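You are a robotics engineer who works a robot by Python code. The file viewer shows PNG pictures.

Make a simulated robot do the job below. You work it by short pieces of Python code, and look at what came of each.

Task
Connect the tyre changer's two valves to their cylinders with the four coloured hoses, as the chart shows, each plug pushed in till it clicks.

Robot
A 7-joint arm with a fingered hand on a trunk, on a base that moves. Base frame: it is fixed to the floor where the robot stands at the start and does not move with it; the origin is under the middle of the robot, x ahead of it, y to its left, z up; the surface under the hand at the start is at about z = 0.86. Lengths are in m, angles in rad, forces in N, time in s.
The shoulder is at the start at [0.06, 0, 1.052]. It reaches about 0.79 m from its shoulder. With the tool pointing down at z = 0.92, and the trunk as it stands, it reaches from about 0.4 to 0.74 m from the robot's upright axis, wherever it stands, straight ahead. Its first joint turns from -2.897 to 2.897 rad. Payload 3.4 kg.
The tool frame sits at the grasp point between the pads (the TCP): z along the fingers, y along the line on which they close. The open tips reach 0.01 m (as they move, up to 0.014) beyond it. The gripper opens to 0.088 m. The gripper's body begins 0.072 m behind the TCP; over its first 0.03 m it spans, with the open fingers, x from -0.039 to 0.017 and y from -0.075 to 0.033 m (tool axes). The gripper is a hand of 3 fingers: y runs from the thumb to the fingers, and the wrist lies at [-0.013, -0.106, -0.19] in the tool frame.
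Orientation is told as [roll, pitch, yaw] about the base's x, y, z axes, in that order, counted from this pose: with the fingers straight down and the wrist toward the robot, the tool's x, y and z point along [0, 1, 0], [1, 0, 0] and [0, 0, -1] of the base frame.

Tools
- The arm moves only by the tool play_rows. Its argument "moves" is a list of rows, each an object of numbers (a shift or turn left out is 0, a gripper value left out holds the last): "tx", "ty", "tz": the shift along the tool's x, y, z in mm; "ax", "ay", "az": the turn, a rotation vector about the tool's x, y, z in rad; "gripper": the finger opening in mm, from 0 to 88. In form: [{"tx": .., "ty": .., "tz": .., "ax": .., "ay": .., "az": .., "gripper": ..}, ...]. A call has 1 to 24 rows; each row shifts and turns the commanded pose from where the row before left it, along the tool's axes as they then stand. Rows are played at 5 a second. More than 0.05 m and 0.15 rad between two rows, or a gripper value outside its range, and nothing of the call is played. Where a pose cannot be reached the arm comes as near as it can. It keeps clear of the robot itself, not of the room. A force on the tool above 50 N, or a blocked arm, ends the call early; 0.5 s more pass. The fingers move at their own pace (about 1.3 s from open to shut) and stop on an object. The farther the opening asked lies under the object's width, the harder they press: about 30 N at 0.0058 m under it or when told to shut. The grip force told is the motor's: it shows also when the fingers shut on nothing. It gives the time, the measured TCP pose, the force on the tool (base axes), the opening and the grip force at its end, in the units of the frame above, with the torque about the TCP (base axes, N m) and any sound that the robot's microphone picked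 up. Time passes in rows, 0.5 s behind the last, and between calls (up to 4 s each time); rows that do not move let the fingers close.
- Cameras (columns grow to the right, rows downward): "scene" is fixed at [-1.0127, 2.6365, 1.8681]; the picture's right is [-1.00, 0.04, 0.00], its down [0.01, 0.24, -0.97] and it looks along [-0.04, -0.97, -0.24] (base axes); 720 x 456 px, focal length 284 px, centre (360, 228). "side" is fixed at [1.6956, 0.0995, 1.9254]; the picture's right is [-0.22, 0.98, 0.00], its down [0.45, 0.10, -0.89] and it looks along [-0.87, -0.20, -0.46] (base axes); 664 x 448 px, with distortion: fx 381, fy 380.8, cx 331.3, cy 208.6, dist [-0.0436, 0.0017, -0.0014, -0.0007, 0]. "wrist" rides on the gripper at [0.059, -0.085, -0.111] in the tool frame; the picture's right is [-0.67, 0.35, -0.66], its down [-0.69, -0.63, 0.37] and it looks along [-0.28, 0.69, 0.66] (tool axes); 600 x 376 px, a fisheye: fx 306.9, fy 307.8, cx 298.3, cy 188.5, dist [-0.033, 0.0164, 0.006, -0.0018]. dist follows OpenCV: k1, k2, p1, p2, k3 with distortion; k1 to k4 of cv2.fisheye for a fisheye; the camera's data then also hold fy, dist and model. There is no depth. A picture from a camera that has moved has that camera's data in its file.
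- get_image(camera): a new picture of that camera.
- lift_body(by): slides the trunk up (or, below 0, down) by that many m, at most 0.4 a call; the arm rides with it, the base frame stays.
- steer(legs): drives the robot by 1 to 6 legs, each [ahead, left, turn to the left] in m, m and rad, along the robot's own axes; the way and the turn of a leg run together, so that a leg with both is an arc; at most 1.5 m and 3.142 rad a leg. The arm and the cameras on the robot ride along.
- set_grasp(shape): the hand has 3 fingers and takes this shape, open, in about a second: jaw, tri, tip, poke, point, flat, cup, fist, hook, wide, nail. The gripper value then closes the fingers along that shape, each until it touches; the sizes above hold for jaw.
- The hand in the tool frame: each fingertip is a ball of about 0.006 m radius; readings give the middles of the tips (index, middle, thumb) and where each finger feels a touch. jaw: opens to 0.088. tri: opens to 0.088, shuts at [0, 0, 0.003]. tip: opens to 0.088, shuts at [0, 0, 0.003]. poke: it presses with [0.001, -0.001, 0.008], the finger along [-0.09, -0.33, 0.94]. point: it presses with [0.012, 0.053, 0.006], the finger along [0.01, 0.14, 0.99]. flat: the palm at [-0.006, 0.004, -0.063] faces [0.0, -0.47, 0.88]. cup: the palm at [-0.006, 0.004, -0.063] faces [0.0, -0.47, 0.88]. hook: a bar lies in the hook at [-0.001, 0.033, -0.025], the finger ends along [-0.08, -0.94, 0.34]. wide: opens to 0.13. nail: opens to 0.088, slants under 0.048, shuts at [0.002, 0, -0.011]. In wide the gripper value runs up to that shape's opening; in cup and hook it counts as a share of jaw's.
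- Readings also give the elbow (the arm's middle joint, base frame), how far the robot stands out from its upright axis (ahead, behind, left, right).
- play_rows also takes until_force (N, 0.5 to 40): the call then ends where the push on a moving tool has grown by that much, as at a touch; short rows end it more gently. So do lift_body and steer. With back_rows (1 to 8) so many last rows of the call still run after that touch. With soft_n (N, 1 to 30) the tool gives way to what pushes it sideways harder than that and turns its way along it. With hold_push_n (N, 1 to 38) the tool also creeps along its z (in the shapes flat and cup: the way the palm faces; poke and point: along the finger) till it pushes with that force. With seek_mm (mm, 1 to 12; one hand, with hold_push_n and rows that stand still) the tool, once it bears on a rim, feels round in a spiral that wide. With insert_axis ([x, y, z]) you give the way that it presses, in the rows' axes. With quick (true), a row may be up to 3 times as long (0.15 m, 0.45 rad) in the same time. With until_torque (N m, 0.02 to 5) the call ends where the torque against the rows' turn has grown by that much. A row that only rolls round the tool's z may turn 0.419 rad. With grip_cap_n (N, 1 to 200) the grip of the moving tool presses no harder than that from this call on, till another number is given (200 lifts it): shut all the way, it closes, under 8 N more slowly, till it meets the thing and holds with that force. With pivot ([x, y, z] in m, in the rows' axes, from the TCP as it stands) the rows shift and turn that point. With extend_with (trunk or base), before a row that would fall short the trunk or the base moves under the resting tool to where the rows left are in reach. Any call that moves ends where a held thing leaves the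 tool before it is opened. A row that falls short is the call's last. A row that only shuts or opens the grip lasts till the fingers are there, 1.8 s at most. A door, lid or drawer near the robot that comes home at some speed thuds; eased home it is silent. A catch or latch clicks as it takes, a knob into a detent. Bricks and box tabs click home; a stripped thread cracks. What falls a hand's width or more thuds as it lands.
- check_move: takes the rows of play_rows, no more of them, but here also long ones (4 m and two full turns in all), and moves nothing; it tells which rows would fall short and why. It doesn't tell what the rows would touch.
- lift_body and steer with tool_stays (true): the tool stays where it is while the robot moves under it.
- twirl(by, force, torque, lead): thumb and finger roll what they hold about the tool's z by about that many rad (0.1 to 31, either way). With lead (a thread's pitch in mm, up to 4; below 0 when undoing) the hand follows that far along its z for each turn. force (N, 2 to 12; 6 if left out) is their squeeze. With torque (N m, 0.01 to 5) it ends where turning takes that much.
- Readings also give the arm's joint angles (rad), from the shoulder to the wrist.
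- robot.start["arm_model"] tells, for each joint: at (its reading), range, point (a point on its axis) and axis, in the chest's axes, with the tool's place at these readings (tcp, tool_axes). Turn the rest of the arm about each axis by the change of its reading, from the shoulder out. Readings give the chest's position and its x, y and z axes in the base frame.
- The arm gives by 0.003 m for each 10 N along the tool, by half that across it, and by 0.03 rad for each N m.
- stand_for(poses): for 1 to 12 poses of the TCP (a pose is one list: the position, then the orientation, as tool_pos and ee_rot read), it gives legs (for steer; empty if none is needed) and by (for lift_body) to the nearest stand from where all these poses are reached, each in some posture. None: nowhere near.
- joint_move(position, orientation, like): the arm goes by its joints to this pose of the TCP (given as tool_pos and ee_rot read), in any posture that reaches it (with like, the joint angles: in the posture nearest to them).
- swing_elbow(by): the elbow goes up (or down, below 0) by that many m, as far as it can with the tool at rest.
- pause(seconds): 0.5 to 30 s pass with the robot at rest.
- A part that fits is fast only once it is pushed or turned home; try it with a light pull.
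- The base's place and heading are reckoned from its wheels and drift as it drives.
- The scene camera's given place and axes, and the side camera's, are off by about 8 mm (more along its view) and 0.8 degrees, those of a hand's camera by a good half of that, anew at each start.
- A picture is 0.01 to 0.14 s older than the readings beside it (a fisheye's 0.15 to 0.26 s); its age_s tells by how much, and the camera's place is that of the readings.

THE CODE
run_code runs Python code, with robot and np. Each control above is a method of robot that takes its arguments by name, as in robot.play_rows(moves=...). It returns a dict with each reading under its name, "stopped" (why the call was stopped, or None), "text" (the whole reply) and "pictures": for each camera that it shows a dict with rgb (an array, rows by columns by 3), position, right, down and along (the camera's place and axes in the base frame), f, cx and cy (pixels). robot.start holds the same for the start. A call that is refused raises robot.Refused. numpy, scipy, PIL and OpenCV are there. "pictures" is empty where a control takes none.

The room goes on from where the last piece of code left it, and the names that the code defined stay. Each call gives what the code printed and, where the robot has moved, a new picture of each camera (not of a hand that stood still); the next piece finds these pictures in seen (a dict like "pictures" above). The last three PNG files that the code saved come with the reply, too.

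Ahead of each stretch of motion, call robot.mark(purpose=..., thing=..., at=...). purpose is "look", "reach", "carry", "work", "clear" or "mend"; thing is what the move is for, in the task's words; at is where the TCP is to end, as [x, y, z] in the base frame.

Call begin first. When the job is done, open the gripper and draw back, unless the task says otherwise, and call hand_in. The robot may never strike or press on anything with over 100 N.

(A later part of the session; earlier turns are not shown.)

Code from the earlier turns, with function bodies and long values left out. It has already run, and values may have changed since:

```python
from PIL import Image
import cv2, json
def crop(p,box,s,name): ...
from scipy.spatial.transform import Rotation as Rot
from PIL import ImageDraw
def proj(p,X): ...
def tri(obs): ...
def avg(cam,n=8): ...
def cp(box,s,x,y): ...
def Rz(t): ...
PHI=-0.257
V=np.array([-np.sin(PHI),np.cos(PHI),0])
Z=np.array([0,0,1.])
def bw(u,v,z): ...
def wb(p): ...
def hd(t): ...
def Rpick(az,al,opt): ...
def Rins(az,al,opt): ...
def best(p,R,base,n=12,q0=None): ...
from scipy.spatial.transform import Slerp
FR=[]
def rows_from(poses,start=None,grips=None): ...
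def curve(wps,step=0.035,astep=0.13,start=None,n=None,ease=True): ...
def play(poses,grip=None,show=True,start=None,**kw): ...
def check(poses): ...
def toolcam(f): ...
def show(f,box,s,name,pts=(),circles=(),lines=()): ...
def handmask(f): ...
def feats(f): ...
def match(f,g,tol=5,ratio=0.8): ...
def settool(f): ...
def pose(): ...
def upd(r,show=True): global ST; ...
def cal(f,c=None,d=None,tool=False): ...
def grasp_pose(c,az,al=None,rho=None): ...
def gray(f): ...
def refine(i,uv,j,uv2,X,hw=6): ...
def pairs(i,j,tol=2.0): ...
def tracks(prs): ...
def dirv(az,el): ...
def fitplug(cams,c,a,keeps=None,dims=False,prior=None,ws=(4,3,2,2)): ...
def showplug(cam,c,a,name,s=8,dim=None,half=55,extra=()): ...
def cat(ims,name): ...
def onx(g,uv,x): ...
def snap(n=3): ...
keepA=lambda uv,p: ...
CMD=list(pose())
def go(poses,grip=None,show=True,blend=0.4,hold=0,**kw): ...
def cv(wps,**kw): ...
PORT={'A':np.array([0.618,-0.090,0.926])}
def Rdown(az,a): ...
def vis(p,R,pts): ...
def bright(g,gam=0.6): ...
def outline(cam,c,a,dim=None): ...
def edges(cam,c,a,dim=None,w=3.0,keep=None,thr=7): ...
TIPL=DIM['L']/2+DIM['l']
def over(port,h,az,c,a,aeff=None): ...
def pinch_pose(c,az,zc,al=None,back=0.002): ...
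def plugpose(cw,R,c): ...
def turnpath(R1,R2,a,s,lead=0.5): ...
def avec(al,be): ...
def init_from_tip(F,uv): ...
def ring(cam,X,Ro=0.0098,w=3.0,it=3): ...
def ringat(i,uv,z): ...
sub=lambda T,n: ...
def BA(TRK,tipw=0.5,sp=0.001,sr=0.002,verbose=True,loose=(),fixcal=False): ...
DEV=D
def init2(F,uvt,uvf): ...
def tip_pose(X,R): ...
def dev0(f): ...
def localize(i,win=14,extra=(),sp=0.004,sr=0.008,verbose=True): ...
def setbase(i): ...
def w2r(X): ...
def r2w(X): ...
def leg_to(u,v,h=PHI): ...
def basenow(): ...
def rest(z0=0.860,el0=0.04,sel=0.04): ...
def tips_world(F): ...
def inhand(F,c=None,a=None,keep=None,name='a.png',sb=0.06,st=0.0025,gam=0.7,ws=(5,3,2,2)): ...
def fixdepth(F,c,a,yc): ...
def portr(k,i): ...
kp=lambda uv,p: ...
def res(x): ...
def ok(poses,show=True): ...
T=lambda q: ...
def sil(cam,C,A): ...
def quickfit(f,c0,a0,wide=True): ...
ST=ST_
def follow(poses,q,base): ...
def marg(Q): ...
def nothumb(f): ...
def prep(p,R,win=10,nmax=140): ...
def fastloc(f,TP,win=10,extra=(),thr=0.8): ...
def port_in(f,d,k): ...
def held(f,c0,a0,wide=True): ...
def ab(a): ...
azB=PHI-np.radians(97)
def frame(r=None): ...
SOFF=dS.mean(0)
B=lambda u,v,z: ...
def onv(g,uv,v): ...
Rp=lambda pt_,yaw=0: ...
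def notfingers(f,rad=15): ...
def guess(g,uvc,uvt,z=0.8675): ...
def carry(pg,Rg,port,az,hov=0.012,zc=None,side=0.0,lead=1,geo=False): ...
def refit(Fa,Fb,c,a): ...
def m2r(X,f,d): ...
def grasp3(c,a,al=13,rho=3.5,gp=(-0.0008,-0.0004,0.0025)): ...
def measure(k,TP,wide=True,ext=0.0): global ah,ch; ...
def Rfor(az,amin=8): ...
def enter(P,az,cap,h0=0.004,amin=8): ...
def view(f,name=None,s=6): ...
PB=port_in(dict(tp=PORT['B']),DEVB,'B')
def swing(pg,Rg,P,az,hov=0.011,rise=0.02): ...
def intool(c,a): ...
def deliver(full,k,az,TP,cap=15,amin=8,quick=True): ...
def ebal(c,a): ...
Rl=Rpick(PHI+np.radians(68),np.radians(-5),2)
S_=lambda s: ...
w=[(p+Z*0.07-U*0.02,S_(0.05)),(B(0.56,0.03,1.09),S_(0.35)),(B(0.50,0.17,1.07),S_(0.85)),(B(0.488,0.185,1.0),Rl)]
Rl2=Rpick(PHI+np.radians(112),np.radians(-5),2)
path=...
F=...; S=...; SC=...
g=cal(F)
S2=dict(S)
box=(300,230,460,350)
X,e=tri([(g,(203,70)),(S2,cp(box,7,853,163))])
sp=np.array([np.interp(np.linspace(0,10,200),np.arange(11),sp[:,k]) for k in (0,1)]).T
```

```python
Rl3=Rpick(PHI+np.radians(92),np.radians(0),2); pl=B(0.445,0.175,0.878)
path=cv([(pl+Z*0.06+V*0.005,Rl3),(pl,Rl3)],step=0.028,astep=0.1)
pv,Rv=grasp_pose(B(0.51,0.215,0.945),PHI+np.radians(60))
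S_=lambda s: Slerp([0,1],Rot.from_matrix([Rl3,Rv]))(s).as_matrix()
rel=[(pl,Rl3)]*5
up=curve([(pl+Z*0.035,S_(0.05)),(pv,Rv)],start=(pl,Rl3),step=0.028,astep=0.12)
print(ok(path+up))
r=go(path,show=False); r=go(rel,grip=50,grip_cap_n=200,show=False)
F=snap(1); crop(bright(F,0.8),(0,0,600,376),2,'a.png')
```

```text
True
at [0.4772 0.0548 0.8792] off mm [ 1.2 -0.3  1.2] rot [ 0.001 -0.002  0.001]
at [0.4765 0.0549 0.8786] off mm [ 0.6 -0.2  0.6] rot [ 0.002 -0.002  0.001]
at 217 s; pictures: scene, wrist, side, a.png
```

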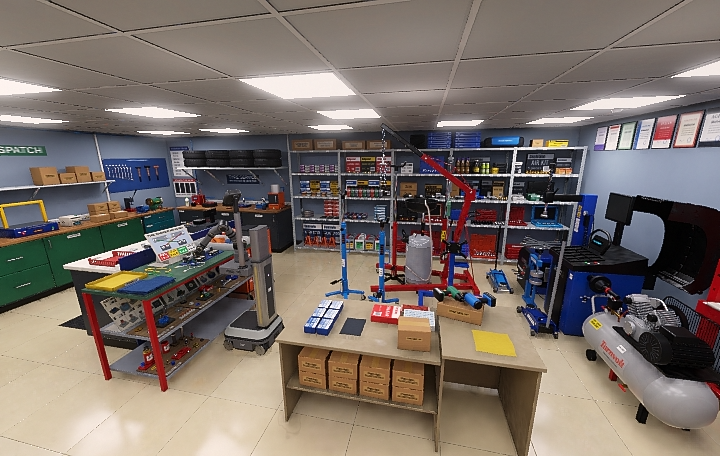

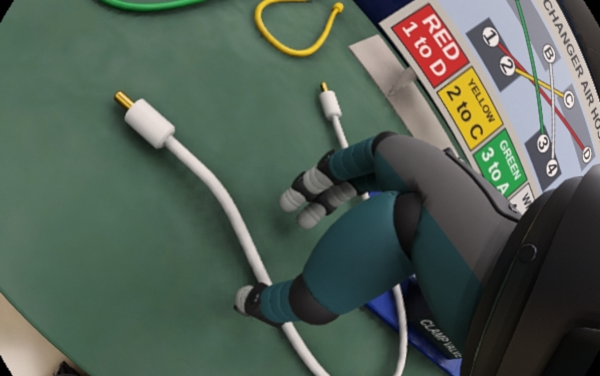

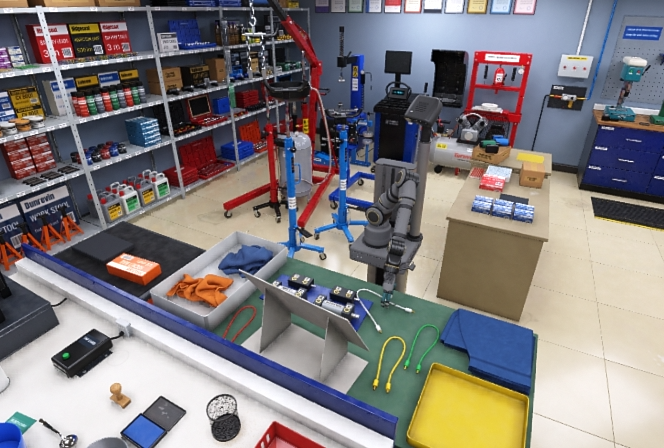

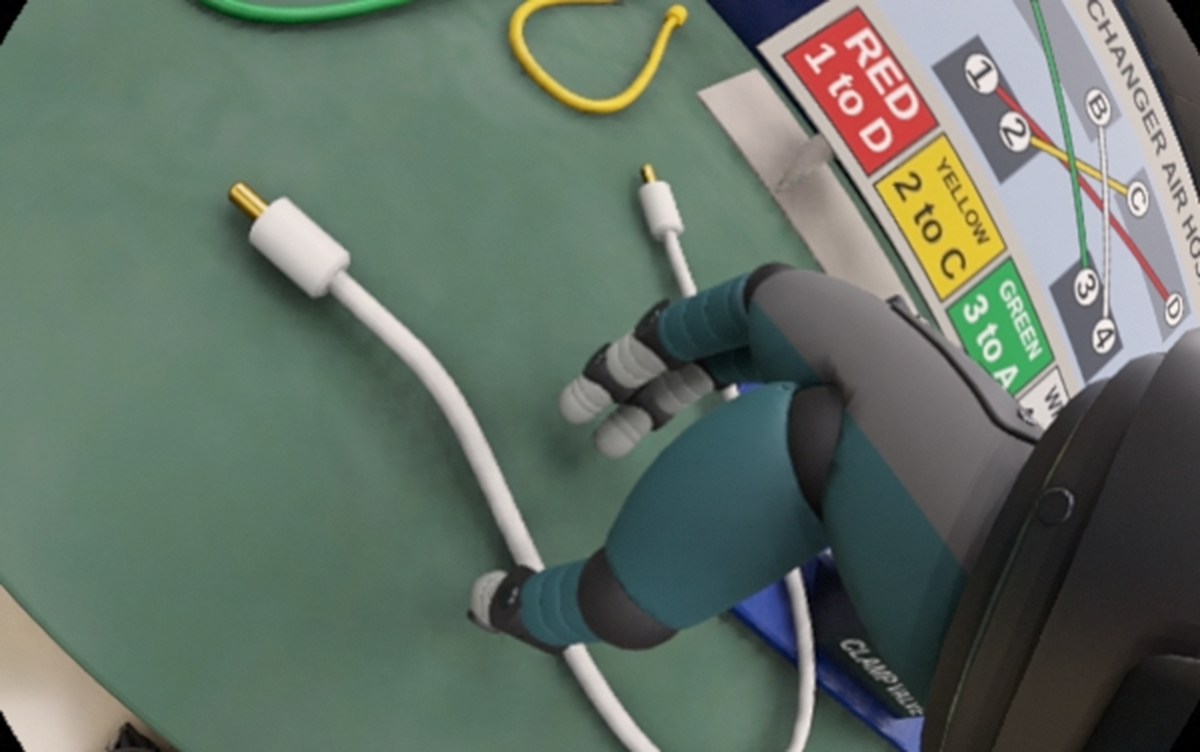

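```python
F=snap(); FA=F; ia=len(FR)-1; TPx=prep(F['tp'],F['tR']); d,n,sd=fastloc(F,TPx,thr=0.85); DEV[ia]=d; print(n,np.round(d*1000,1),np.round(sd*1000,1)); ga=cal(F,d=d)
cP,aP,_=fitplug([ga],*guess(ga,(330,105),(323,82)),prior=rest(el0=0,sel=0.04)); print(np.round(wb(cP),4),np.round(wb(aP),3))
cQ,aQ,_=fitplug([ga],*guess(ga,(149,123),(117,95),0.875),ws=(8,5,3,2,2)); print(np.round(wb(cQ),4),np.round(wb(aQ),3))
cat([showplug(ga,cP,aP,None,s=5),showplug(ga,cQ,aQ,None,s=5)],'a.png')
GPT=np.array([-0.001,-0.0004,0.0033])
pg,Rg=grasp3(m2r(cP,F,d),aP*[1,1,0]/np.linalg.norm(aP[:2]),al=13,rho=3.5,gp=GPT)
p,R=CMD; S_=lambda s: Slerp([0,1],Rot.from_matrix([R,Rg]))(s).as_matrix()
path=cv([(p+Z*0.03,S_(0.05)),(p*0.4+pg*0.6+Z*0.05,S_(0.7)),(pg+Z*0.028,Rg),(pg+Z*0.017,Rg)],step=0.028,astep=0.12)
full=curve(carry(pg,Rg,PB,azB,geo=True),start=(pg,Rg),step=0.06,astep=0.2)
print(len(path),len(full),ok(path[1::2]+[(pg,Rg)]+full))
robot.mark(purpose='reach',thing='plug of the white hose',at=[float(x) for x in pg])
r=go(path,grip=[50]*3+[24]*(len(path)-3),hold=2,show=False)
F=snap(); ib=len(FR)-1; TPx=prep(F['tp'],F['tR']); d,n,sd=fastloc(F,TPx,thr=0.85); DEV[ib]=d; print(n,np.round(d*1000,1),np.round(sd*1000,1)); gb=cal(F,d=d)
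c1,a1,_=fitplug([gb],cP,aP,keeps=[nothumb(F)],prior=rest(el0=0,sel=0.04),ws=(8,5,3,2))
cP2,aP2,_=fitplug([ga,gb],c1,a1,keeps=[None,nothumb(F)],ws=(4,3,2,2)); print(np.round(wb(c1),4),np.round(wb(cP2),4),np.round(wb(aP2),3))
cat([showplug(ga,cP2,aP2,None,s=5),showplug(gb,cP2,aP2,None,s=5)],'b.png')
```

```text
538 [-2.   1.7  0.6  1.1  3.   4.5] [0.4 0.3 0.4 0.6 1.  1.2]
fit n [55] rms px 0.34 sd mm/mrad [ 0.7  0.3  0.4 16.4 11.8]
[0.599  0.1935 0.8668] [0.666 0.746 0.001]
fit n [57] rms px 0.25 sd mm/mrad [ 0.3  0.1  0.4 10.2 13.3]
[0.4477 0.2642 0.8687] [-0.097  0.995 -0.039]
10 10 True
at [0.6297 0.032  0.8859] off mm [-1.  -0.5 -1.2] rot [-0.003  0.004 -0.003]
485 [-0.8  1.9  0.7 -0.3  1.7  3.1] [0.3 0.3 0.2 0.6 1.1 0.9]
fit n [36] rms px 0.35 sd mm/mrad [ 0.1  0.3  0.4 13.  18. ]
fit n [55, 36] rms px 0.38 sd mm/mrad [ 0.1  0.1  0.1  9.6 10.5]
[0.5957 0.1938 0.868 ] [0.5953 0.1941 0.8688] [ 0.711  0.703 -0.035]
at 220 s; pictures: scene, wrist, side, a.png, b.png
```

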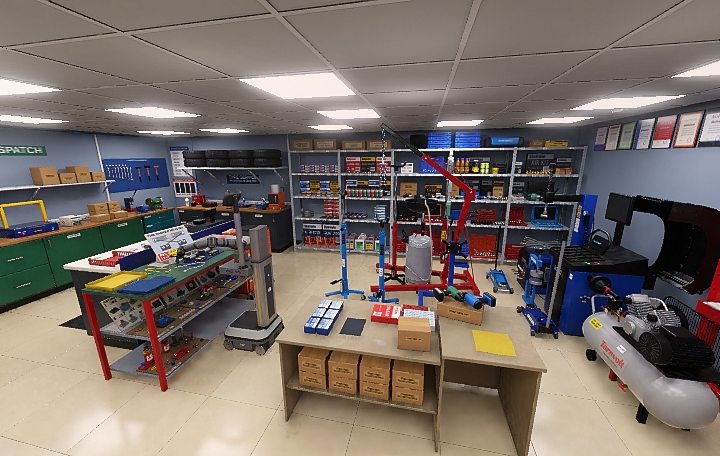

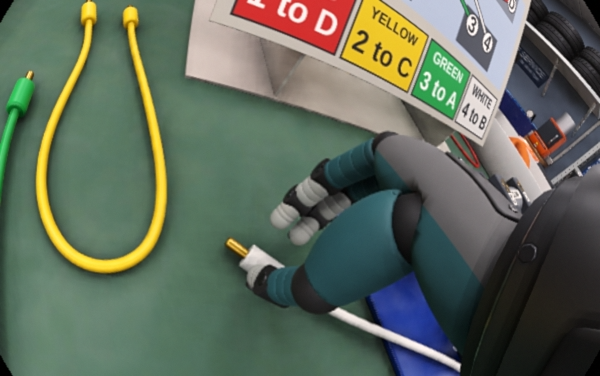

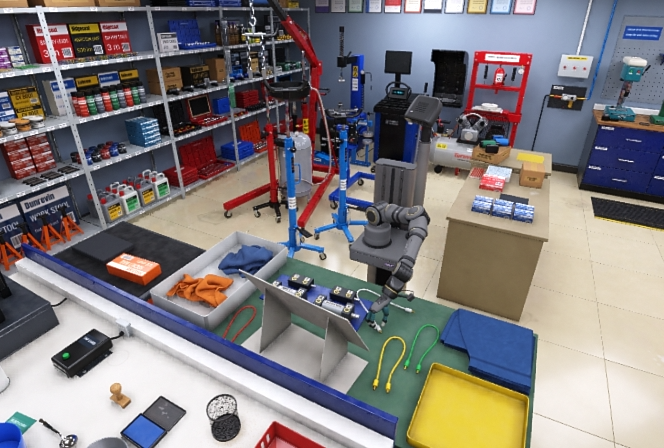

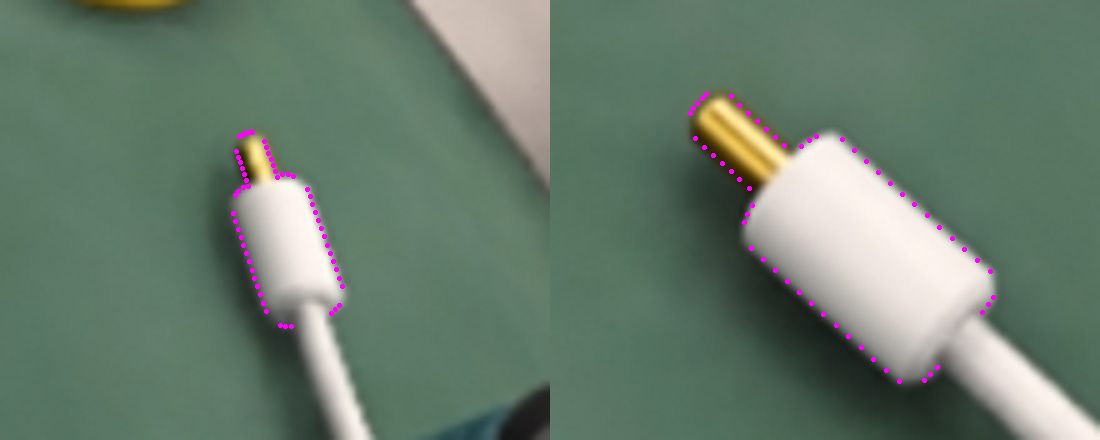

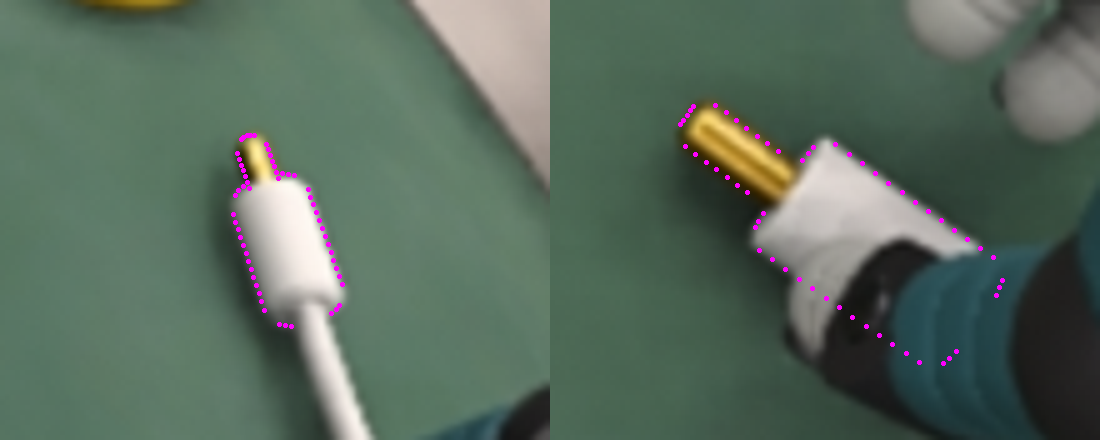

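```python
def held(f,c0,a0,wide=True,fine=True):
    T=np.array(ST['fingertips']); ym=0.5*T[2,1]+0.3*T[0,1]+0.2*T[1,1]; c0=fixdepth(f,c0,a0,0.5*(ym+c0[1]))
    c,a,Q,s,br=quickfit(f,c0,a0,wide); c2,a2=c,a
    if fine:
        g=bright(cal(f,tool=True),0.7)
        c2,a2,_=fitplug([g],c,a,keeps=[nothumb(f)],prior=lambda c_,a_:np.r_[(c_[1]-c0[1])/0.00015,(a_[1]-a0[1])/0.025,(c_-c)/0.001,(a_-a)/0.06],ws=(2,))
    return c2,a2,(np.round(Q,1),round(float(s),1),round(float(br),2),np.round((c2+a2*TIPL-c-a*TIPL)*1000,1))
cR=m2r((c1+cP2)/2,F,DEV[ib]); aR=Rz(-DEV[ib][5])@aP2
GPT=np.array([-0.001,-0.0004,0.0037])
pg,Rg=grasp3(cR,aR,al=14,rho=3.5,gp=GPT); p,R=pose(); off=CMD[0]-p; print(pg,off)
r=go(cv([(pg+off*0.5+Z*0.006,Rg),(pg+off*0.5,Rg)],n=4),hold=2,until_force=2.5,blend=0.8)
Fo=snap(); co,ao,_=fitplug([cal(Fo)],cR,aR,keeps=[nothumb(Fo)],prior=lambda c,a:np.r_[(c[2]-cR[2])/0.0003,(a[2]-aR[2])/0.02]); ct=Fo['tR'].T@(co-Fo['tp']); at=Fo['tR'].T@ao; print('in tool',np.round(ct*1000,1),ab(at))
showplug(cal(Fo),co,ao,'a.png',extra=tips_world(Fo))
```

```text
[0.62637297 0.03428894 0.87151903] [0.00060253 0.00027657 0.00072045]
time_s: 221.1
contact_force: [1.4, 0.9, 0.4]
mean force: [0.16, 0.54, -0.06]
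moment: [0.02, 0.0, 0.01]
finger_gap: 0.0236
grasp_force: 0.0
fingertips: [[0.0051, 0.0173, 0.0036], [-0.0088, 0.0175, 0.0031], [0.0007, -0.0179, 0.0036]]
touch: [-, [-0.0129, 0.0161, 0.0105], [-0.0039, -0.0199, 0.0101]]
joint angles: [1.932, -1.241, 1.995, 1.304, 0.541, 0.724, 1.232]
elbow: [0.2218, 0.1419, 1.1259]
at [0.6278 0.0343 0.8711] off mm [ 1.1 -0.2 -0.8] rot [0.003 0.004 0.002]
fit n [46] rms px 0.32 sd mm/mrad [ 0.1  0.2  0.3 13.2 17.3]
in tool [-0.9 -0.6  3.5] [14.   0.5]
at 221 s; pictures: scene, wrist, side, a.png
```

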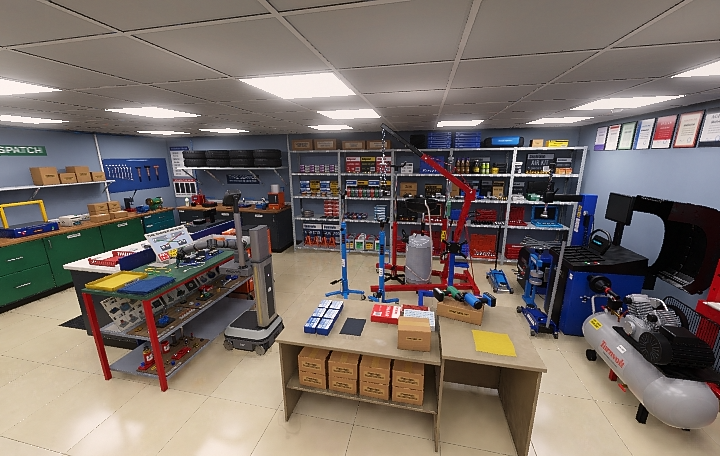

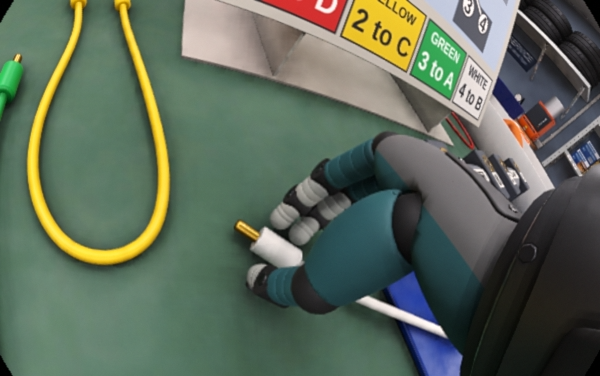

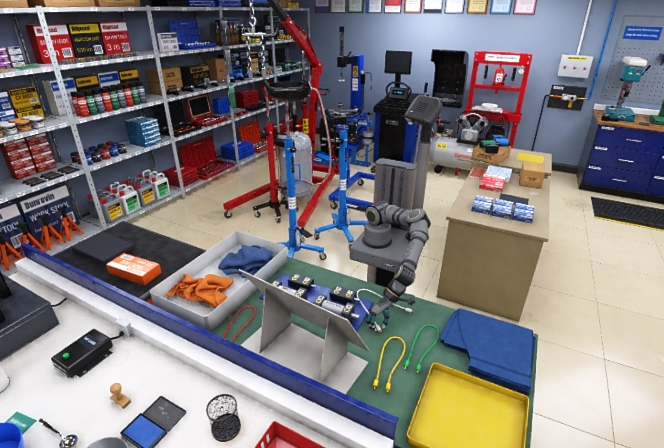

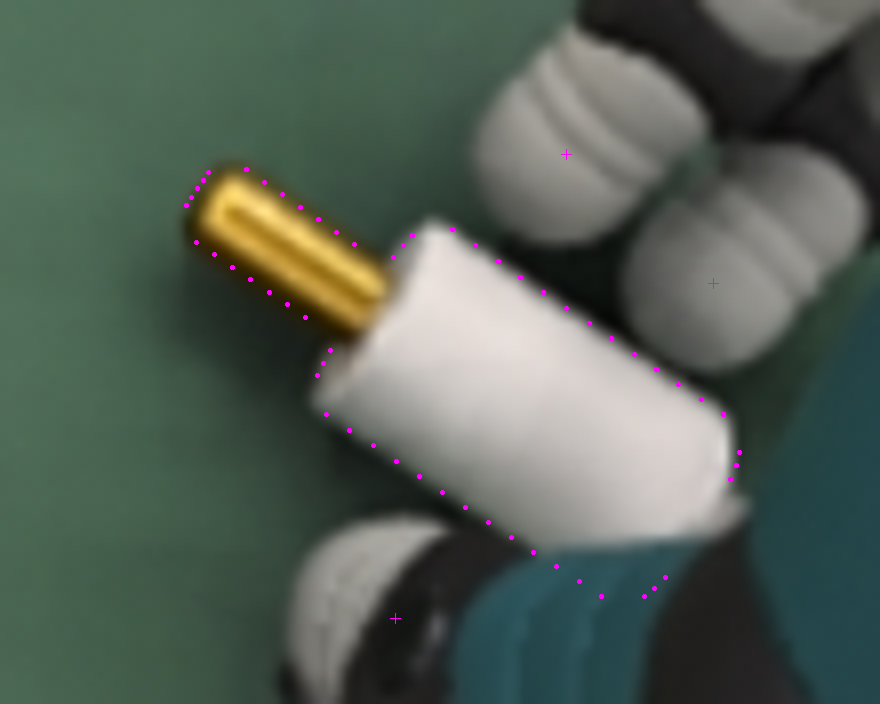

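```python
ch,ah=np.array([ct[0],-0.0005,ct[2]]),avec(14,2)
r=upd(robot.play_rows(moves=[{'gripper':0}],grip_cap_n=14))
Fc=frame(); c,a,info=held(Fc,ch,ah,False); print(np.round(c*1000,1),ab(a),info,'e',round(ebal(c,a)*1000,2))
r=upd(robot.pause(seconds=0.8))
Fc=frame(); c,a,info=held(Fc,ch,ah,False); print(np.round(c*1000,1),ab(a),info,'e',round(ebal(c,a)*1000,2),Fc['tp']); Fc['fit']=(c,a,PORT['B']); view(Fc,'a.png',8)
```

```text
time_s: 221.9
tool_pos: [0.6269, 0.0349, 0.8715]
ee_rot: [0.208, -0.057, -1.049]
contact_force: [0.1, -0.4, 1.5]
mean force: [0.42, -0.44, 1.8]
moment: [-0.01, -0.02, -0.01]
finger_gap: 0.008
grasp_force: 13.1
fingertips: [[0.0047, 0.008, 0.0049], [-0.0087, 0.0106, 0.0027], [0.0007, -0.0146, 0.0028]]
touch: [[0.0049, 0.0045, 0.0053], [-0.0095, 0.0046, 0.003], [0.0, -0.0089, 0.0044]]
joint angles: [1.932, -1.241, 1.995, 1.304, 0.539, 0.726, 1.232]
elbow: [0.2218, 0.1419, 1.1259]
robot x, y, heading: [-0.0069, -0.0253, -0.26]
chest position: [-0.0069, -0.0265, 1.0535]
fit n [40] rms px 0.29 sd mm/mrad [ 0.1  0.1  0.2 12.3 20.2]
[-0.9 -1.6  5.5] [15.4  0.4] (array([5.8, 0.4, 3.5]), 31.4, 1.0, array([ 0.6, -0.7, -1.6])) e 2.38
time_s: 222.8
tool_pos: [0.6269, 0.0353, 0.8713]
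ee_rot: [0.21, -0.057, -1.049]
contact_force: [-0.6, 0.7, 1.2]
mean force: [0.31, 0.36, 1.14]
moment: [0.02, -0.02, -0.01]
finger_gap: 0.008
grasp_force: 14.5
fingertips: [[0.005, 0.0078, 0.0029], [-0.0087, 0.0106, 0.0027], [0.0, -0.012, 0.0023]]
touch: [[0.0044, 0.0052, 0.0038], [-0.0099, 0.0062, 0.0027], [0.0006, -0.0081, 0.0031]]
joint angles: [1.932, -1.241, 1.995, 1.306, 0.541, 0.724, 1.23]
elbow: [0.2218, 0.1419, 1.1259]
robot x, y, heading: [-0.0069, -0.0253, -0.26]
chest position: [-0.0068, -0.0264, 1.0535]
fit n [40] rms px 0.34 sd mm/mrad [ 0.1  0.1  0.2 10.7 17.6]
[-1.6 -1.   5.9] [23.2  4.1] (array([7.5, 0.3, 3. ]), 31.0, 1.0, array([-0.5,  0.9,  0.9])) e 3.99 [0.62773257 0.03428851 0.87118431]
at 223 s; pictures: scene, wrist, side, a.png
```

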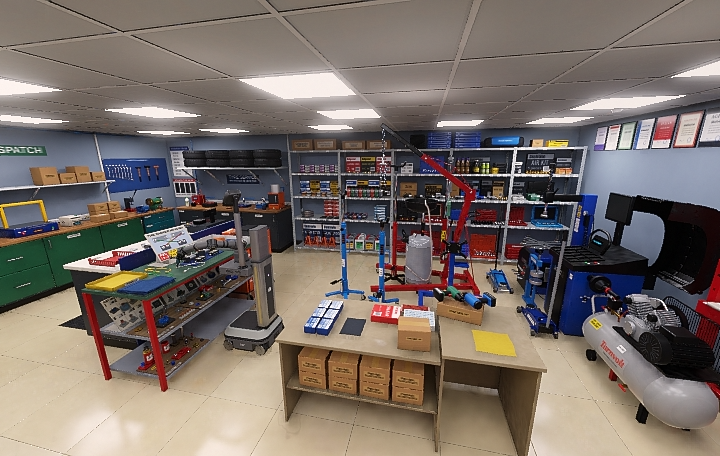

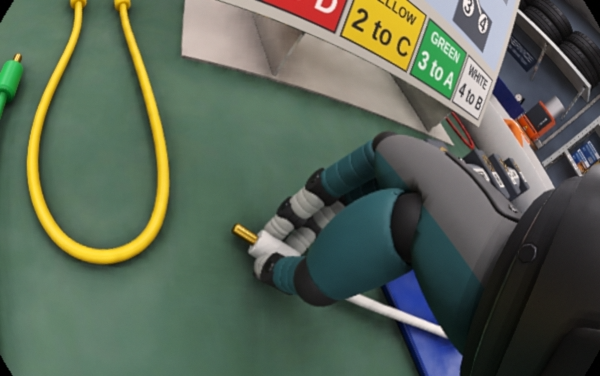

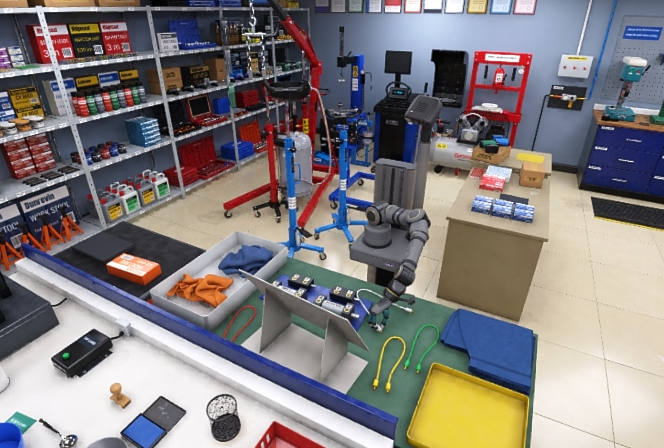

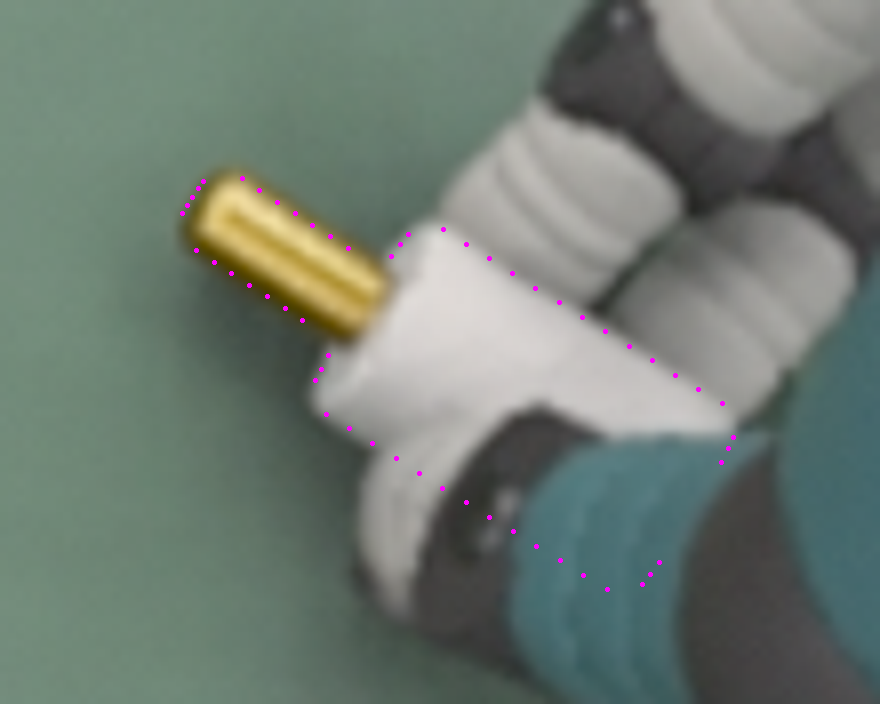

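```python
Fd=snap(); box=(222,205,312,285)
g=cal(Fd,tool=True); up=Fd['tR'].T@Z
c_,a_,_=fitplug([g],ct+[0,-0.001,0],avec(14,-3),keeps=[nothumb(Fd)],prior=lambda c,a:np.array([((c-ct)@up)/0.0002,((a-at)@up)/0.015]),ws=(3,2,1.5,1.5)); print(np.round(c_*1000,1),ab(a_))
def dots(f,c,a,s=7,box=box):
    g=bright(cal(f,tool=True),0.8); im=show(g,box,s,None,pts=f['st']['fingertips']); d=ImageDraw.Draw(im)
    for q in proj(g,outline(g,c,a)[0]):
        x,y=(q[0]-box[0]+.5)*s-.5,(q[1]-box[1]+.5)*s-.5; d.ellipse([x-1.5,y-1.5,x+1.5,y+1.5],fill=(255,0,255))
    return im
cat([dots(Fo,ct,at),dots(Fd,c_,a_)],'a.png')
cat([dots(FR[k],ct,at,5) for k in (-3,-2,-1)],'b.png')
```

```text
fit n [39] rms px 0.31 sd mm/mrad [ 0.1  0.2  0.2 10.1 15.2]
[-0.9 -2.7  3.5] [13.4 -1.1]
at 223 s; pictures: a.png, b.png
```

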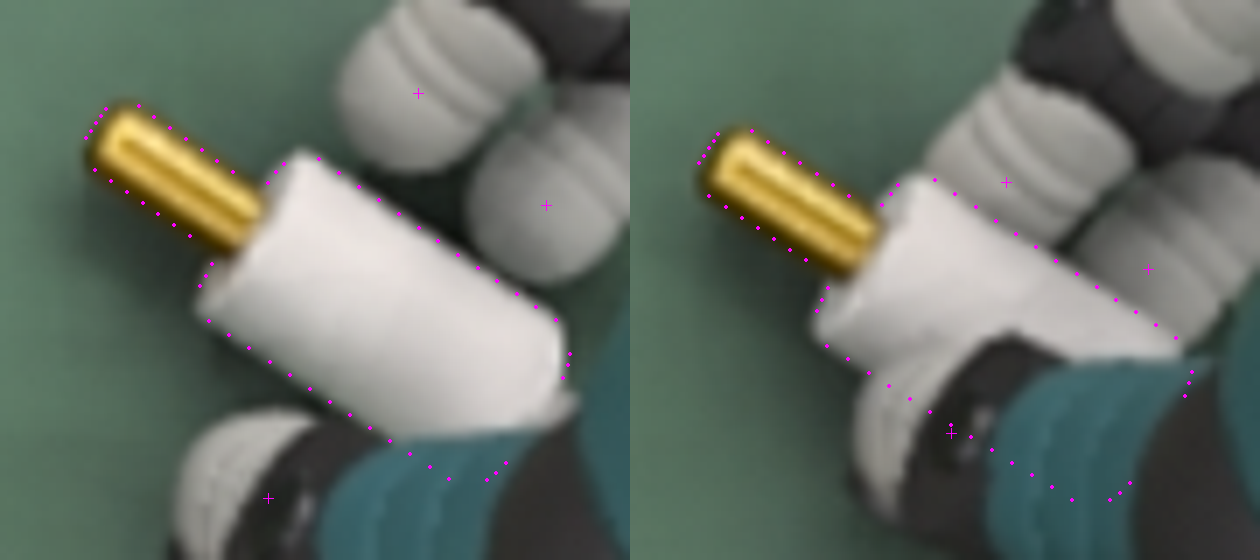

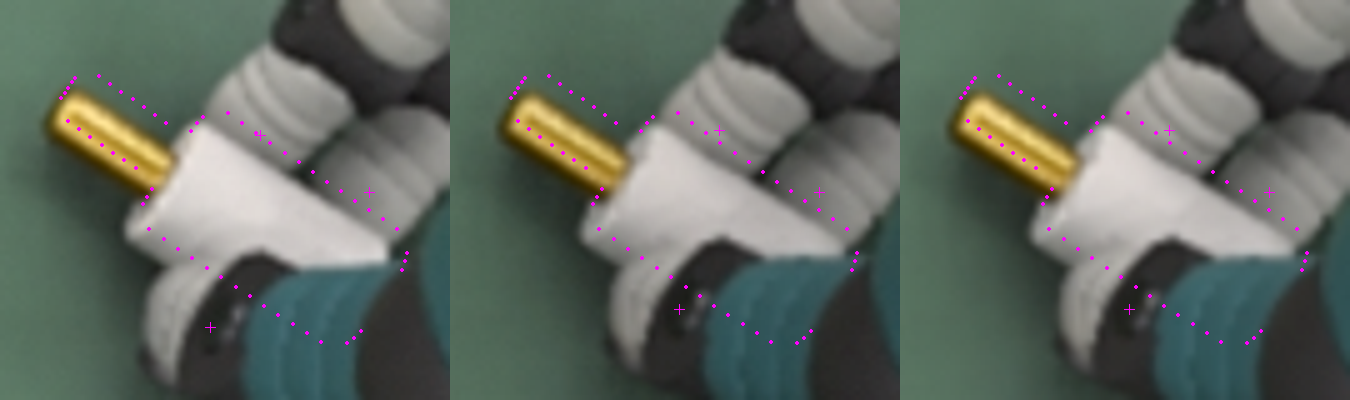

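```python
idx=[k for k,f in enumerate(FR) if f.get('st',{}).get('shape')=='jaw' and 0.004<f['st']['finger_gap']<0.014 and 'touch' in f['st'].get('text','')]
for k in idx:
    s=FR[k]['st']; print(k,s['time_s'],s['grasp_force'],s['finger_gap'],np.round(np.array(s['fingertips'])*1000,1).tolist(),[l for l in s['text'].split('\n') if l.startswith('touch')])
ims=[]
for k in idx:
    im=crop(bright(FR[k],0.65),(225,195,335,295),4,'x.png'); ImageDraw.Draw(im).text((3,3),'%d t=%.1f'%(k,FR[k]['st']['time_s']),fill=(255,0,0)); ims.append(im)
W=4; G=Image.new('RGB',(440*W,400*((len(ims)+W-1)//W)))
for n_,im in enumerate(ims): G.paste(im,(440*(n_%W),400*(n_//W)))
G.save('a.png')
```

```text
32 79.2 10.8 0.0121 [[5.3, 11.1, 2.9], [-9.0, 9.2, 2.8], [0.3, -11.4, 2.4]] ['touch: [[0.0055, 0.0072, 0.003], [-0.0117, 0.0073, 0.0046], [-0.0003, -0.0071, 0.0008]]']
33 83.0 7.0 0.0119 [[5.3, 11.1, 2.9], [-9.8, 9.7, 2.8], [0.3, -11.4, 2.4]] ['touch: [[0.0048, 0.0059, 0.0027], [-0.0087, 0.0051, 0.0011], [-0.0003, -0.0069, 0.0016]]']
34 87.8 4.6 0.0108 [[5.3, 11.1, 2.9], [-9.5, 8.1, 2.7], [0.3, -11.4, 2.4]] ['touch: [[0.0052, 0.0078, 0.0028], -, [0.0008, -0.0058, 0.0013]]']
35 87.8 4.6 0.0108 [[5.3, 11.1, 2.9], [-9.5, 8.1, 2.7], [0.3, -11.4, 2.4]] ['touch: [[0.0052, 0.0078, 0.0028], -, [0.0008, -0.0058, 0.0013]]']
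44 127.0 12.0 0.0069 [[5.6, 10.1, 2.7], [-10.0, 10.1, 2.9], [0.4, -10.9, 3.1]] ['touch: [[0.0058, 0.0059, 0.0041], [-0.0116, 0.0072, 0.006], [0.0006, -0.0069, 0.0034]]']
45 130.7 16.6 0.0071 [[4.3, 9.0, 2.5], [-8.9, 9.6, 2.7], [0.5, -9.8, 3.1]] ['touch: [[0.0046, 0.006, 0.0041], [-0.009, 0.0061, 0.0044], [-0.0003, -0.007, 0.004]]']
56 179.1 5.8 0.0103 [[6.2, 11.5, 3.0], [-9.3, 10.5, 3.3], [0.4, -11.3, 1.9]] ['touch: [[0.0065, 0.0073, 0.0031], [-0.0108, 0.0065, 0.0046], [-0.0003, -0.0073, 0.0018]]']
62 190.3 9.7 0.0102 [[5.7, 9.2, 3.9], [-8.6, 9.3, 3.4], [0.2, -12.2, 1.3]] ['touch: [[0.0065, 0.006, 0.0036], [-0.0091, 0.005, 0.0016], [0.001, -0.0066, 0.001]]']
72 221.9 13.1 0.008 [[4.7, 8.0, 4.9], [-8.7, 10.6, 2.7], [0.7, -14.6, 2.8]] ['touch: [[0.0049, 0.0045, 0.0053], [-0.0095, 0.0046, 0.003], [0.0, -0.0089, 0.0044]]']
73 222.8 14.5 0.008 [[5.0, 7.8, 2.9], [-8.7, 10.6, 2.7], [0.0, -12.0, 2.3]] ['touch: [[0.0044, 0.0052, 0.0038], [-0.0099, 0.0062, 0.0027], [0.0006, -0.0081, 0.0031]]']
74 222.8 14.5 0.008 [[5.0, 7.8, 2.9], [-8.7, 10.6, 2.7], [0.0, -12.0, 2.3]] ['touch: [[0.0044, 0.0052, 0.0038], [-0.0099, 0.0062, 0.0027], [0.0006, -0.0081, 0.0031]]']
at 223 s; pictures: x.png, a.png
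```

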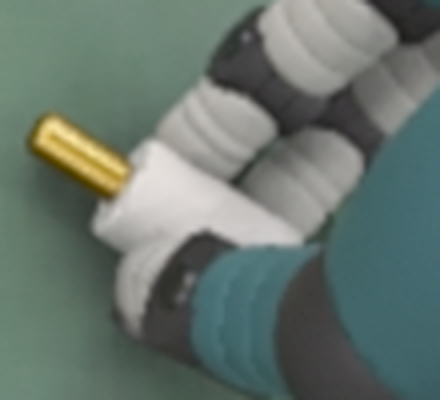

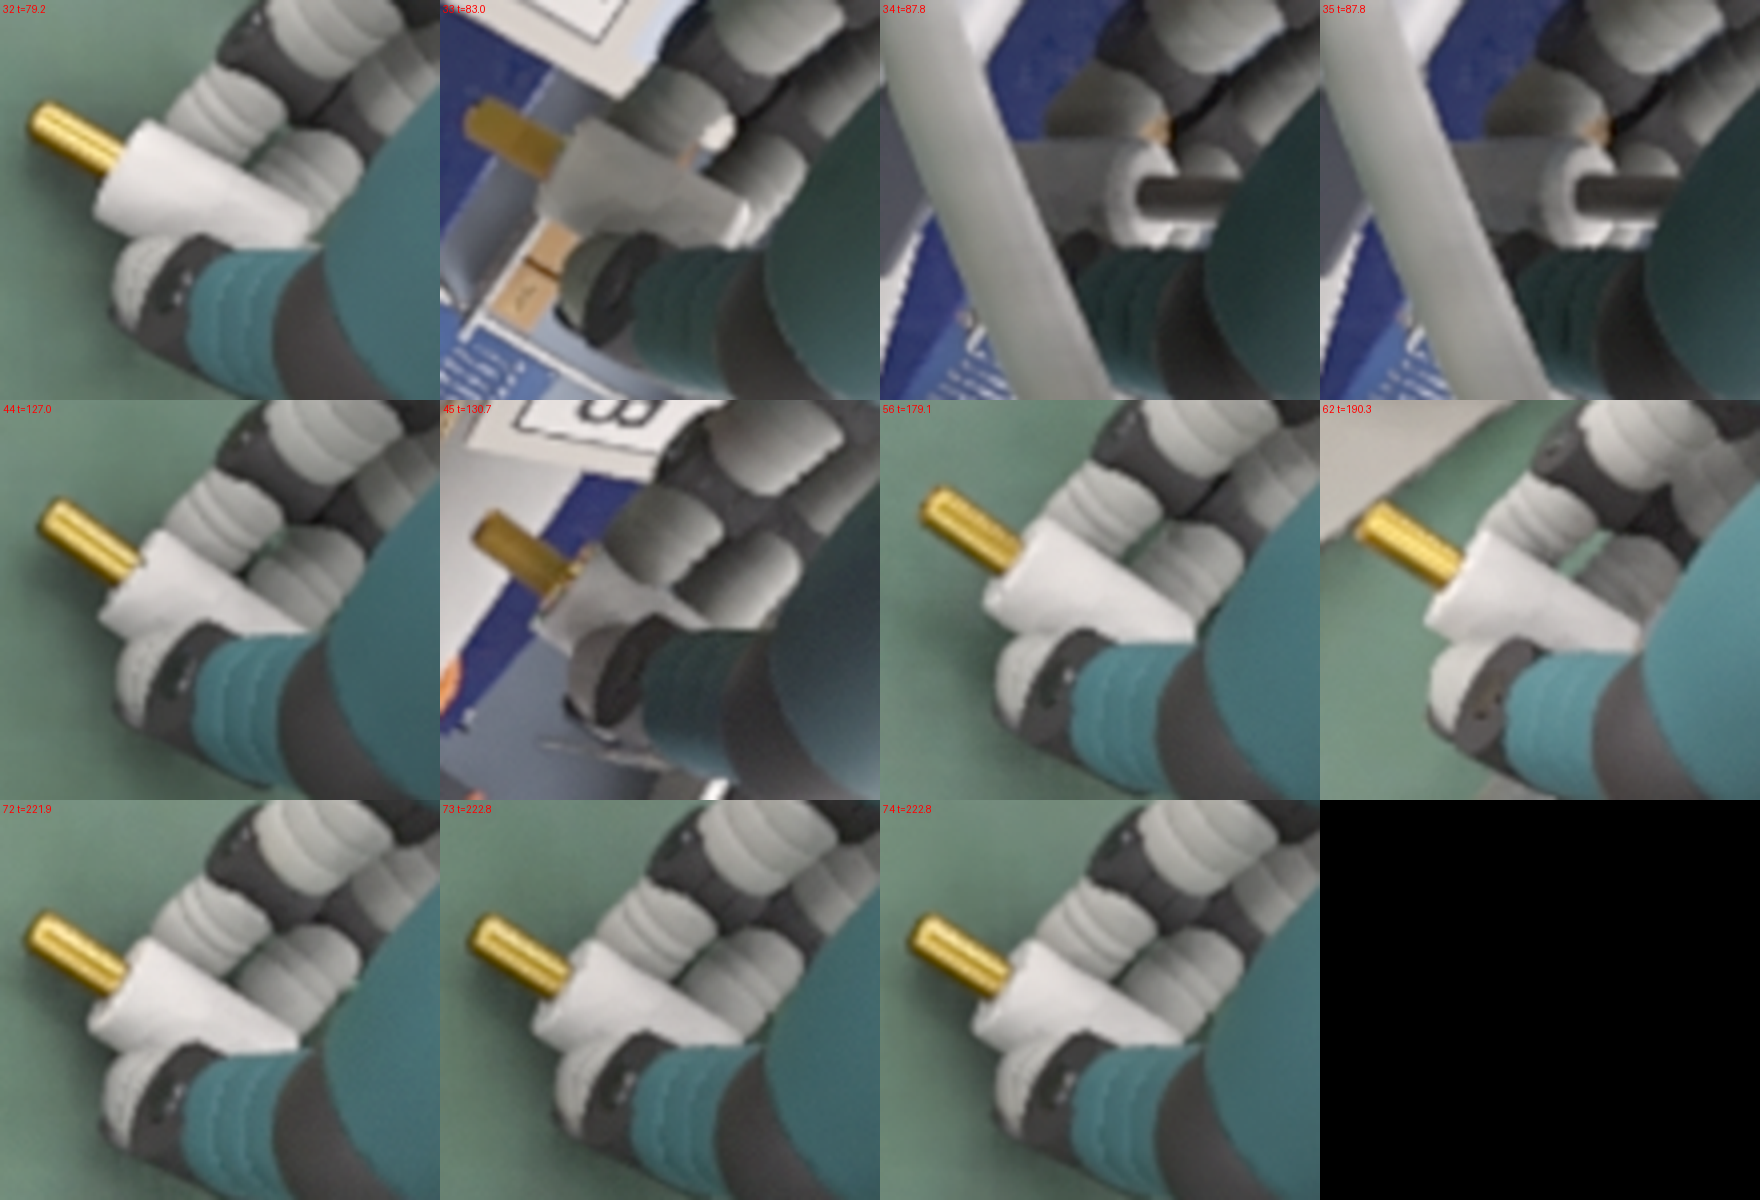

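```python
def gr(f): return cv2.GaussianBlur((255*(f['rgb'].mean(2)/255.)**0.65).astype(np.float32),(0,0),0.5)
REF=gr(FR[44]); PAT={'index':(270,218,292,232),'middle':(291,228,310,243),'thumb':(262,255,286,276)}
def track(f):
    G=gr(f); out={}
    for k,(x0,y0,x1,y1) in PAT.items():
        C=cv2.matchTemplate(G[y0-8:y1+8,x0-8:x1+8],REF[y0:y1,x0:x1],cv2.TM_CCOEFF_NORMED); C4=cv2.resize(C,None,fx=10,fy=10,interpolation=cv2.INTER_CUBIC); a,b=np.unravel_index(C4.argmax(),C4.shape)
        out[k]=(np.array([(b+.5)/10-.5-8,(a+.5)/10-.5-8]),C4.max())
    return out
g=cal(FR[44],tool=True); c44=np.array([-0.0013,-0.0006,0.0044]); u0=proj(g,c44); J=np.array([(proj(g,c44+1e-3*np.eye(3)[k])-u0) for k in range(3)]).T; print('px per mm',np.round(J,2))
ax=proj(g,c44+avec(16,3)*0.01)-u0; ax/=np.linalg.norm(ax); nh=np.array([ax[1],-ax[0]]); nh*=np.sign(nh@J[:,2]); nz=nh@(J@avec(106,0)); print(nh,nz,nh@J[:,1])
init={32:([0.0006,-0.0005,0.0028],(15,-3.5)),44:(c44,(16,3.7)),45:([-0.0028,-0.0003,0.0083],(13.4,2.5)),56:([0.0002,-0.0005,0.0018],(13.5,1.3)),62:([-0.001,-0.0007,0.0026],(19.6,2.4)),72:([-0.0009,-0.003,0.0035],(13.4,1)),73:([-0.0009,-0.0025,0.0035],(13.4,1))}
ims=[]
for k,(c0,al) in init.items():
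    f=FR[k]; g=bright(cal(f,tool=True),1.3 if k!=45 else 0.8); c0=np.array(c0)
    c,a,_=fitplug([g],c0,avec(*al),keeps=[nothumb(f)],prior=lambda c_,a_:np.r_[(c_[1]-c0[1])/0.0001,(a_[1]-avec(*al)[1])/0.02],ws=(2,1.2,1.0))
    t=track(f); m=0.5*t['thumb'][0]+0.3*t['index'][0]+0.2*t['middle'][0]; pu=proj(g,c+a*(0.0003-c[0]))
    print(k,np.round(c*1000,1),ab(a),{q:(np.round(v[0],1).tolist(),round(float(v[1]),2)) for q,v in t.items()},'e rel',round(float((pu-m-proj(g,c44+avec(16,3.7)*0.0016))@nh/nz),2))
    ims.append(dots(f,c,a,4))
cat(ims[:4],'a.png'); cat(ims[4:],'b.png')
```

```text
px per mm [[-1.38  0.75 -1.19]
 [-1.21 -1.49  0.42]]
[-0.57494775  0.81819013] 1.038072948629682 -1.6488605615333
fit n [41] rms px 0.08 sd mm/mrad [ 0.1  0.1  0.2 13.  22.7]
32 [ 0.5 -0.5  2.9] [16.7 -3.5] {'index': ([0.6, -1.5], 0.98), 'middle': ([-1.5, -0.5], 0.87), 'thumb': ([-1.5, 3.4], 1.0)} e rel -3.49
fit n [39] rms px 0.14 sd mm/mrad [ 0.1  0.1  0.2 10.8 16.8]
44 [-1.3 -0.6  4.5] [16.5  4.8] {'index': ([0.2, 0.2], 1.0), 'middle': ([0.1, 0.2], 1.0), 'thumb': ([0.3, -0.4], 1.0)} e rel 0.32
fit n [32] rms px 0.11 sd mm/mrad [ 0.1  0.1  0.2 16.  27.2]
45 [-2.7 -0.3  8.2] [13.3  2.2] {'index': ([6.6, 8.4], 0.49), 'middle': ([1.3, 1.3], 0.87), 'thumb': ([2.6, -2.3], 0.85)} e rel 4.13
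fit n [40] rms px 0.07 sd mm/mrad [ 0.1  0.1  0.2 12.8 20.5]
56 [ 0.1 -0.5  2. ] [14.4  1.3] {'index': ([-0.5, -2.4], 0.88), 'middle': ([-1.5, -2.3], 0.86), 'thumb': ([-0.4, 1.7], 0.99)} e rel -2.94
fit n [40] rms px 0.08 sd mm/mrad [ 0.1  0.1  0.2 17.8 29.1]
62 [-1.2 -0.7  2.8] [20.2  2. ] {'index': ([-1.8, 0.2], 0.82), 'middle': ([4.6, -6.4], 0.64), 'thumb': ([-2.3, 4.6], 0.98)} e rel -2.56
fit n [40] rms px 0.13 sd mm/mrad [ 0.1  0.1  0.2 14.4 24.2]
72 [-0.4 -3.   3.6] [13.9  1.3] {'index': ([-3.6, 1.7], 0.96), 'middle': ([-2.4, -0.5], 0.96), 'thumb': ([-3.4, 5.4], 1.0)} e rel -1.28
fit n [39] rms px 0.16 sd mm/mrad [ 0.1  0.1  0.2 15.  25.1]
73 [-1.  -2.5  3.8] [14.2  1. ] {'index': ([-2.0, 2.7], 0.97), 'middle': ([-1.5, 0.6], 0.96), 'thumb': ([-0.4, 2.6], 1.0)} e rel 0.12
at 223 s; pictures: a.png, b.png
```

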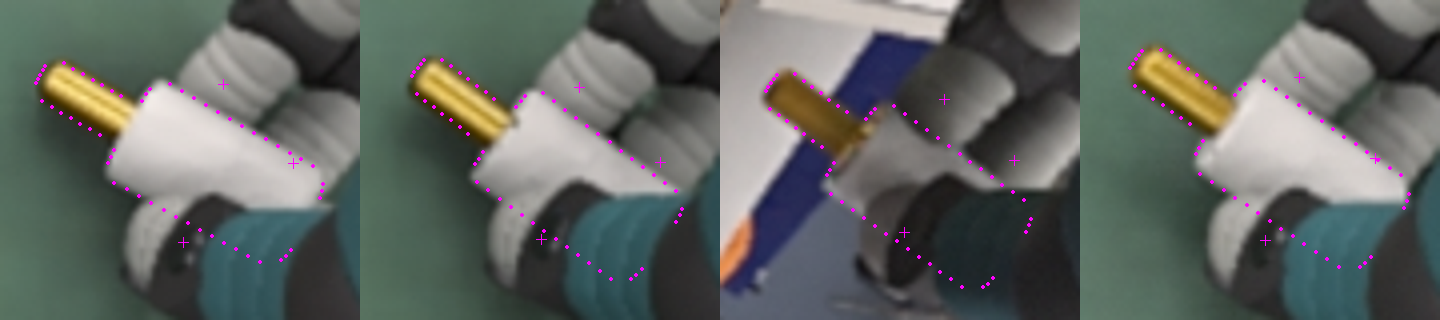

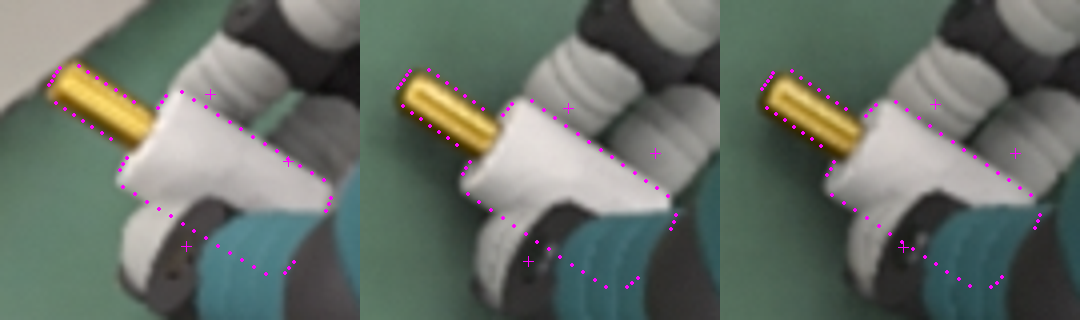

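```python
def touches():
    l=[x for x in ST['text'].split('\n') if x.startswith('touch')]
    if not l: return [None]*3
    return [None if t is None else np.array(t) for t in eval(l[0].split(':',1)[1].replace('-,','None,').replace(', -]',', None]').replace('[-,','[None,'))]
def erel(f,c,a):
    t=track(f); m=0.33*t['thumb'][0]+0.40*t['index'][0]+0.27*t['middle'][0]; g=cal(f,tool=True)
    return float((proj(g,c+a*(0.0003-c[0]))-m-proj(g,c44+avec(16,3.7)*0.0016))@nh/nz)+1.3,[round(float(v[1]),2) for v in t.values()]
def onbench(f,zc,el,c0,a0):
    g=bright(cal(f,tool=True),1.3); up=f['tR'].T@Z; h=zc-f['tp'][2]
    c,a,_=fitplug([g],c0,a0,keeps=[nothumb(f)],prior=lambda c,a:np.array([(c@up-h)/0.0002,(a@up-el)/0.015]),ws=(3,2,1.2,1.0))
    T=np.array(ST['fingertips']); tc=touches(); nrm=[None if t is None else round(float((t[2]-q[2])/abs(t[1]-q[1])),2) for t,q in zip(tc,T)]
    print('on bench',np.round(c*1000,1),ab(a),'e',erel(f,c,a),'normals',nrm,'tcp z',round(f['tp'][2],4)); return c,a
zc=(Fo['tp']+Fo['tR']@ct)[2]; el=(Fo['tR']@at)[2]; print(zc,el)
robot.mark(purpose='reach',thing='plug of the white hose',at=[float(x) for x in pose()[0]])
r=upd(robot.play_rows(moves=[{'gripper':0}]*10,hold_push_n=8,grip_cap_n=7))
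F1=snap(1); c1_,a1_=onbench(F1,zc,el,np.array([-0.001,-0.002,0.003]),avec(14,1))
cat([dots(Fd,c_,a_),dots(F1,c1_,a1_)],'a.png')
```

```text
0.8674139626193882 -0.035777418715693454
time_s: 224.9
tool_pos: [0.6287, 0.0359, 0.8715]
ee_rot: [0.21, -0.059, -1.046]
contact_force: [-2.6, 1.0, 8.4]
mean force: [-1.5, 0.08, 6.2]
moment: [0.02, 0.02, 0.0]
finger_gap: 0.0103
grasp_force: 6.6
fingertips: [[0.005, 0.0078, 0.0029], [-0.0094, 0.0097, 0.0022], [0.0007, -0.0131, 0.0014]]
touch: [[0.0048, 0.0047, 0.004], [-0.0113, 0.0056, 0.0033], [-0.0011, -0.0106, 0.0047]]
joint angles: [1.936, -1.248, 1.995, 1.299, 0.541, 0.723, 1.234]
elbow: [0.2241, 0.1417, 1.1247]
robot x, y, heading: [-0.0069, -0.0253, -0.26]
chest position: [-0.007, -0.0264, 1.0536]
fit n [39] rms px 0.13 sd mm/mrad [ 0.1  0.2  0.2 10.  14.7]
on bench [-1.5 -2.2  4.1] [14.3  0.7] e (0.5894954344457849, [0.98, 0.95, 1.0]) normals [0.35, 0.27, 1.32] tcp z 0.8718
at 225 s; pictures: scene, wrist, side, a.png
```

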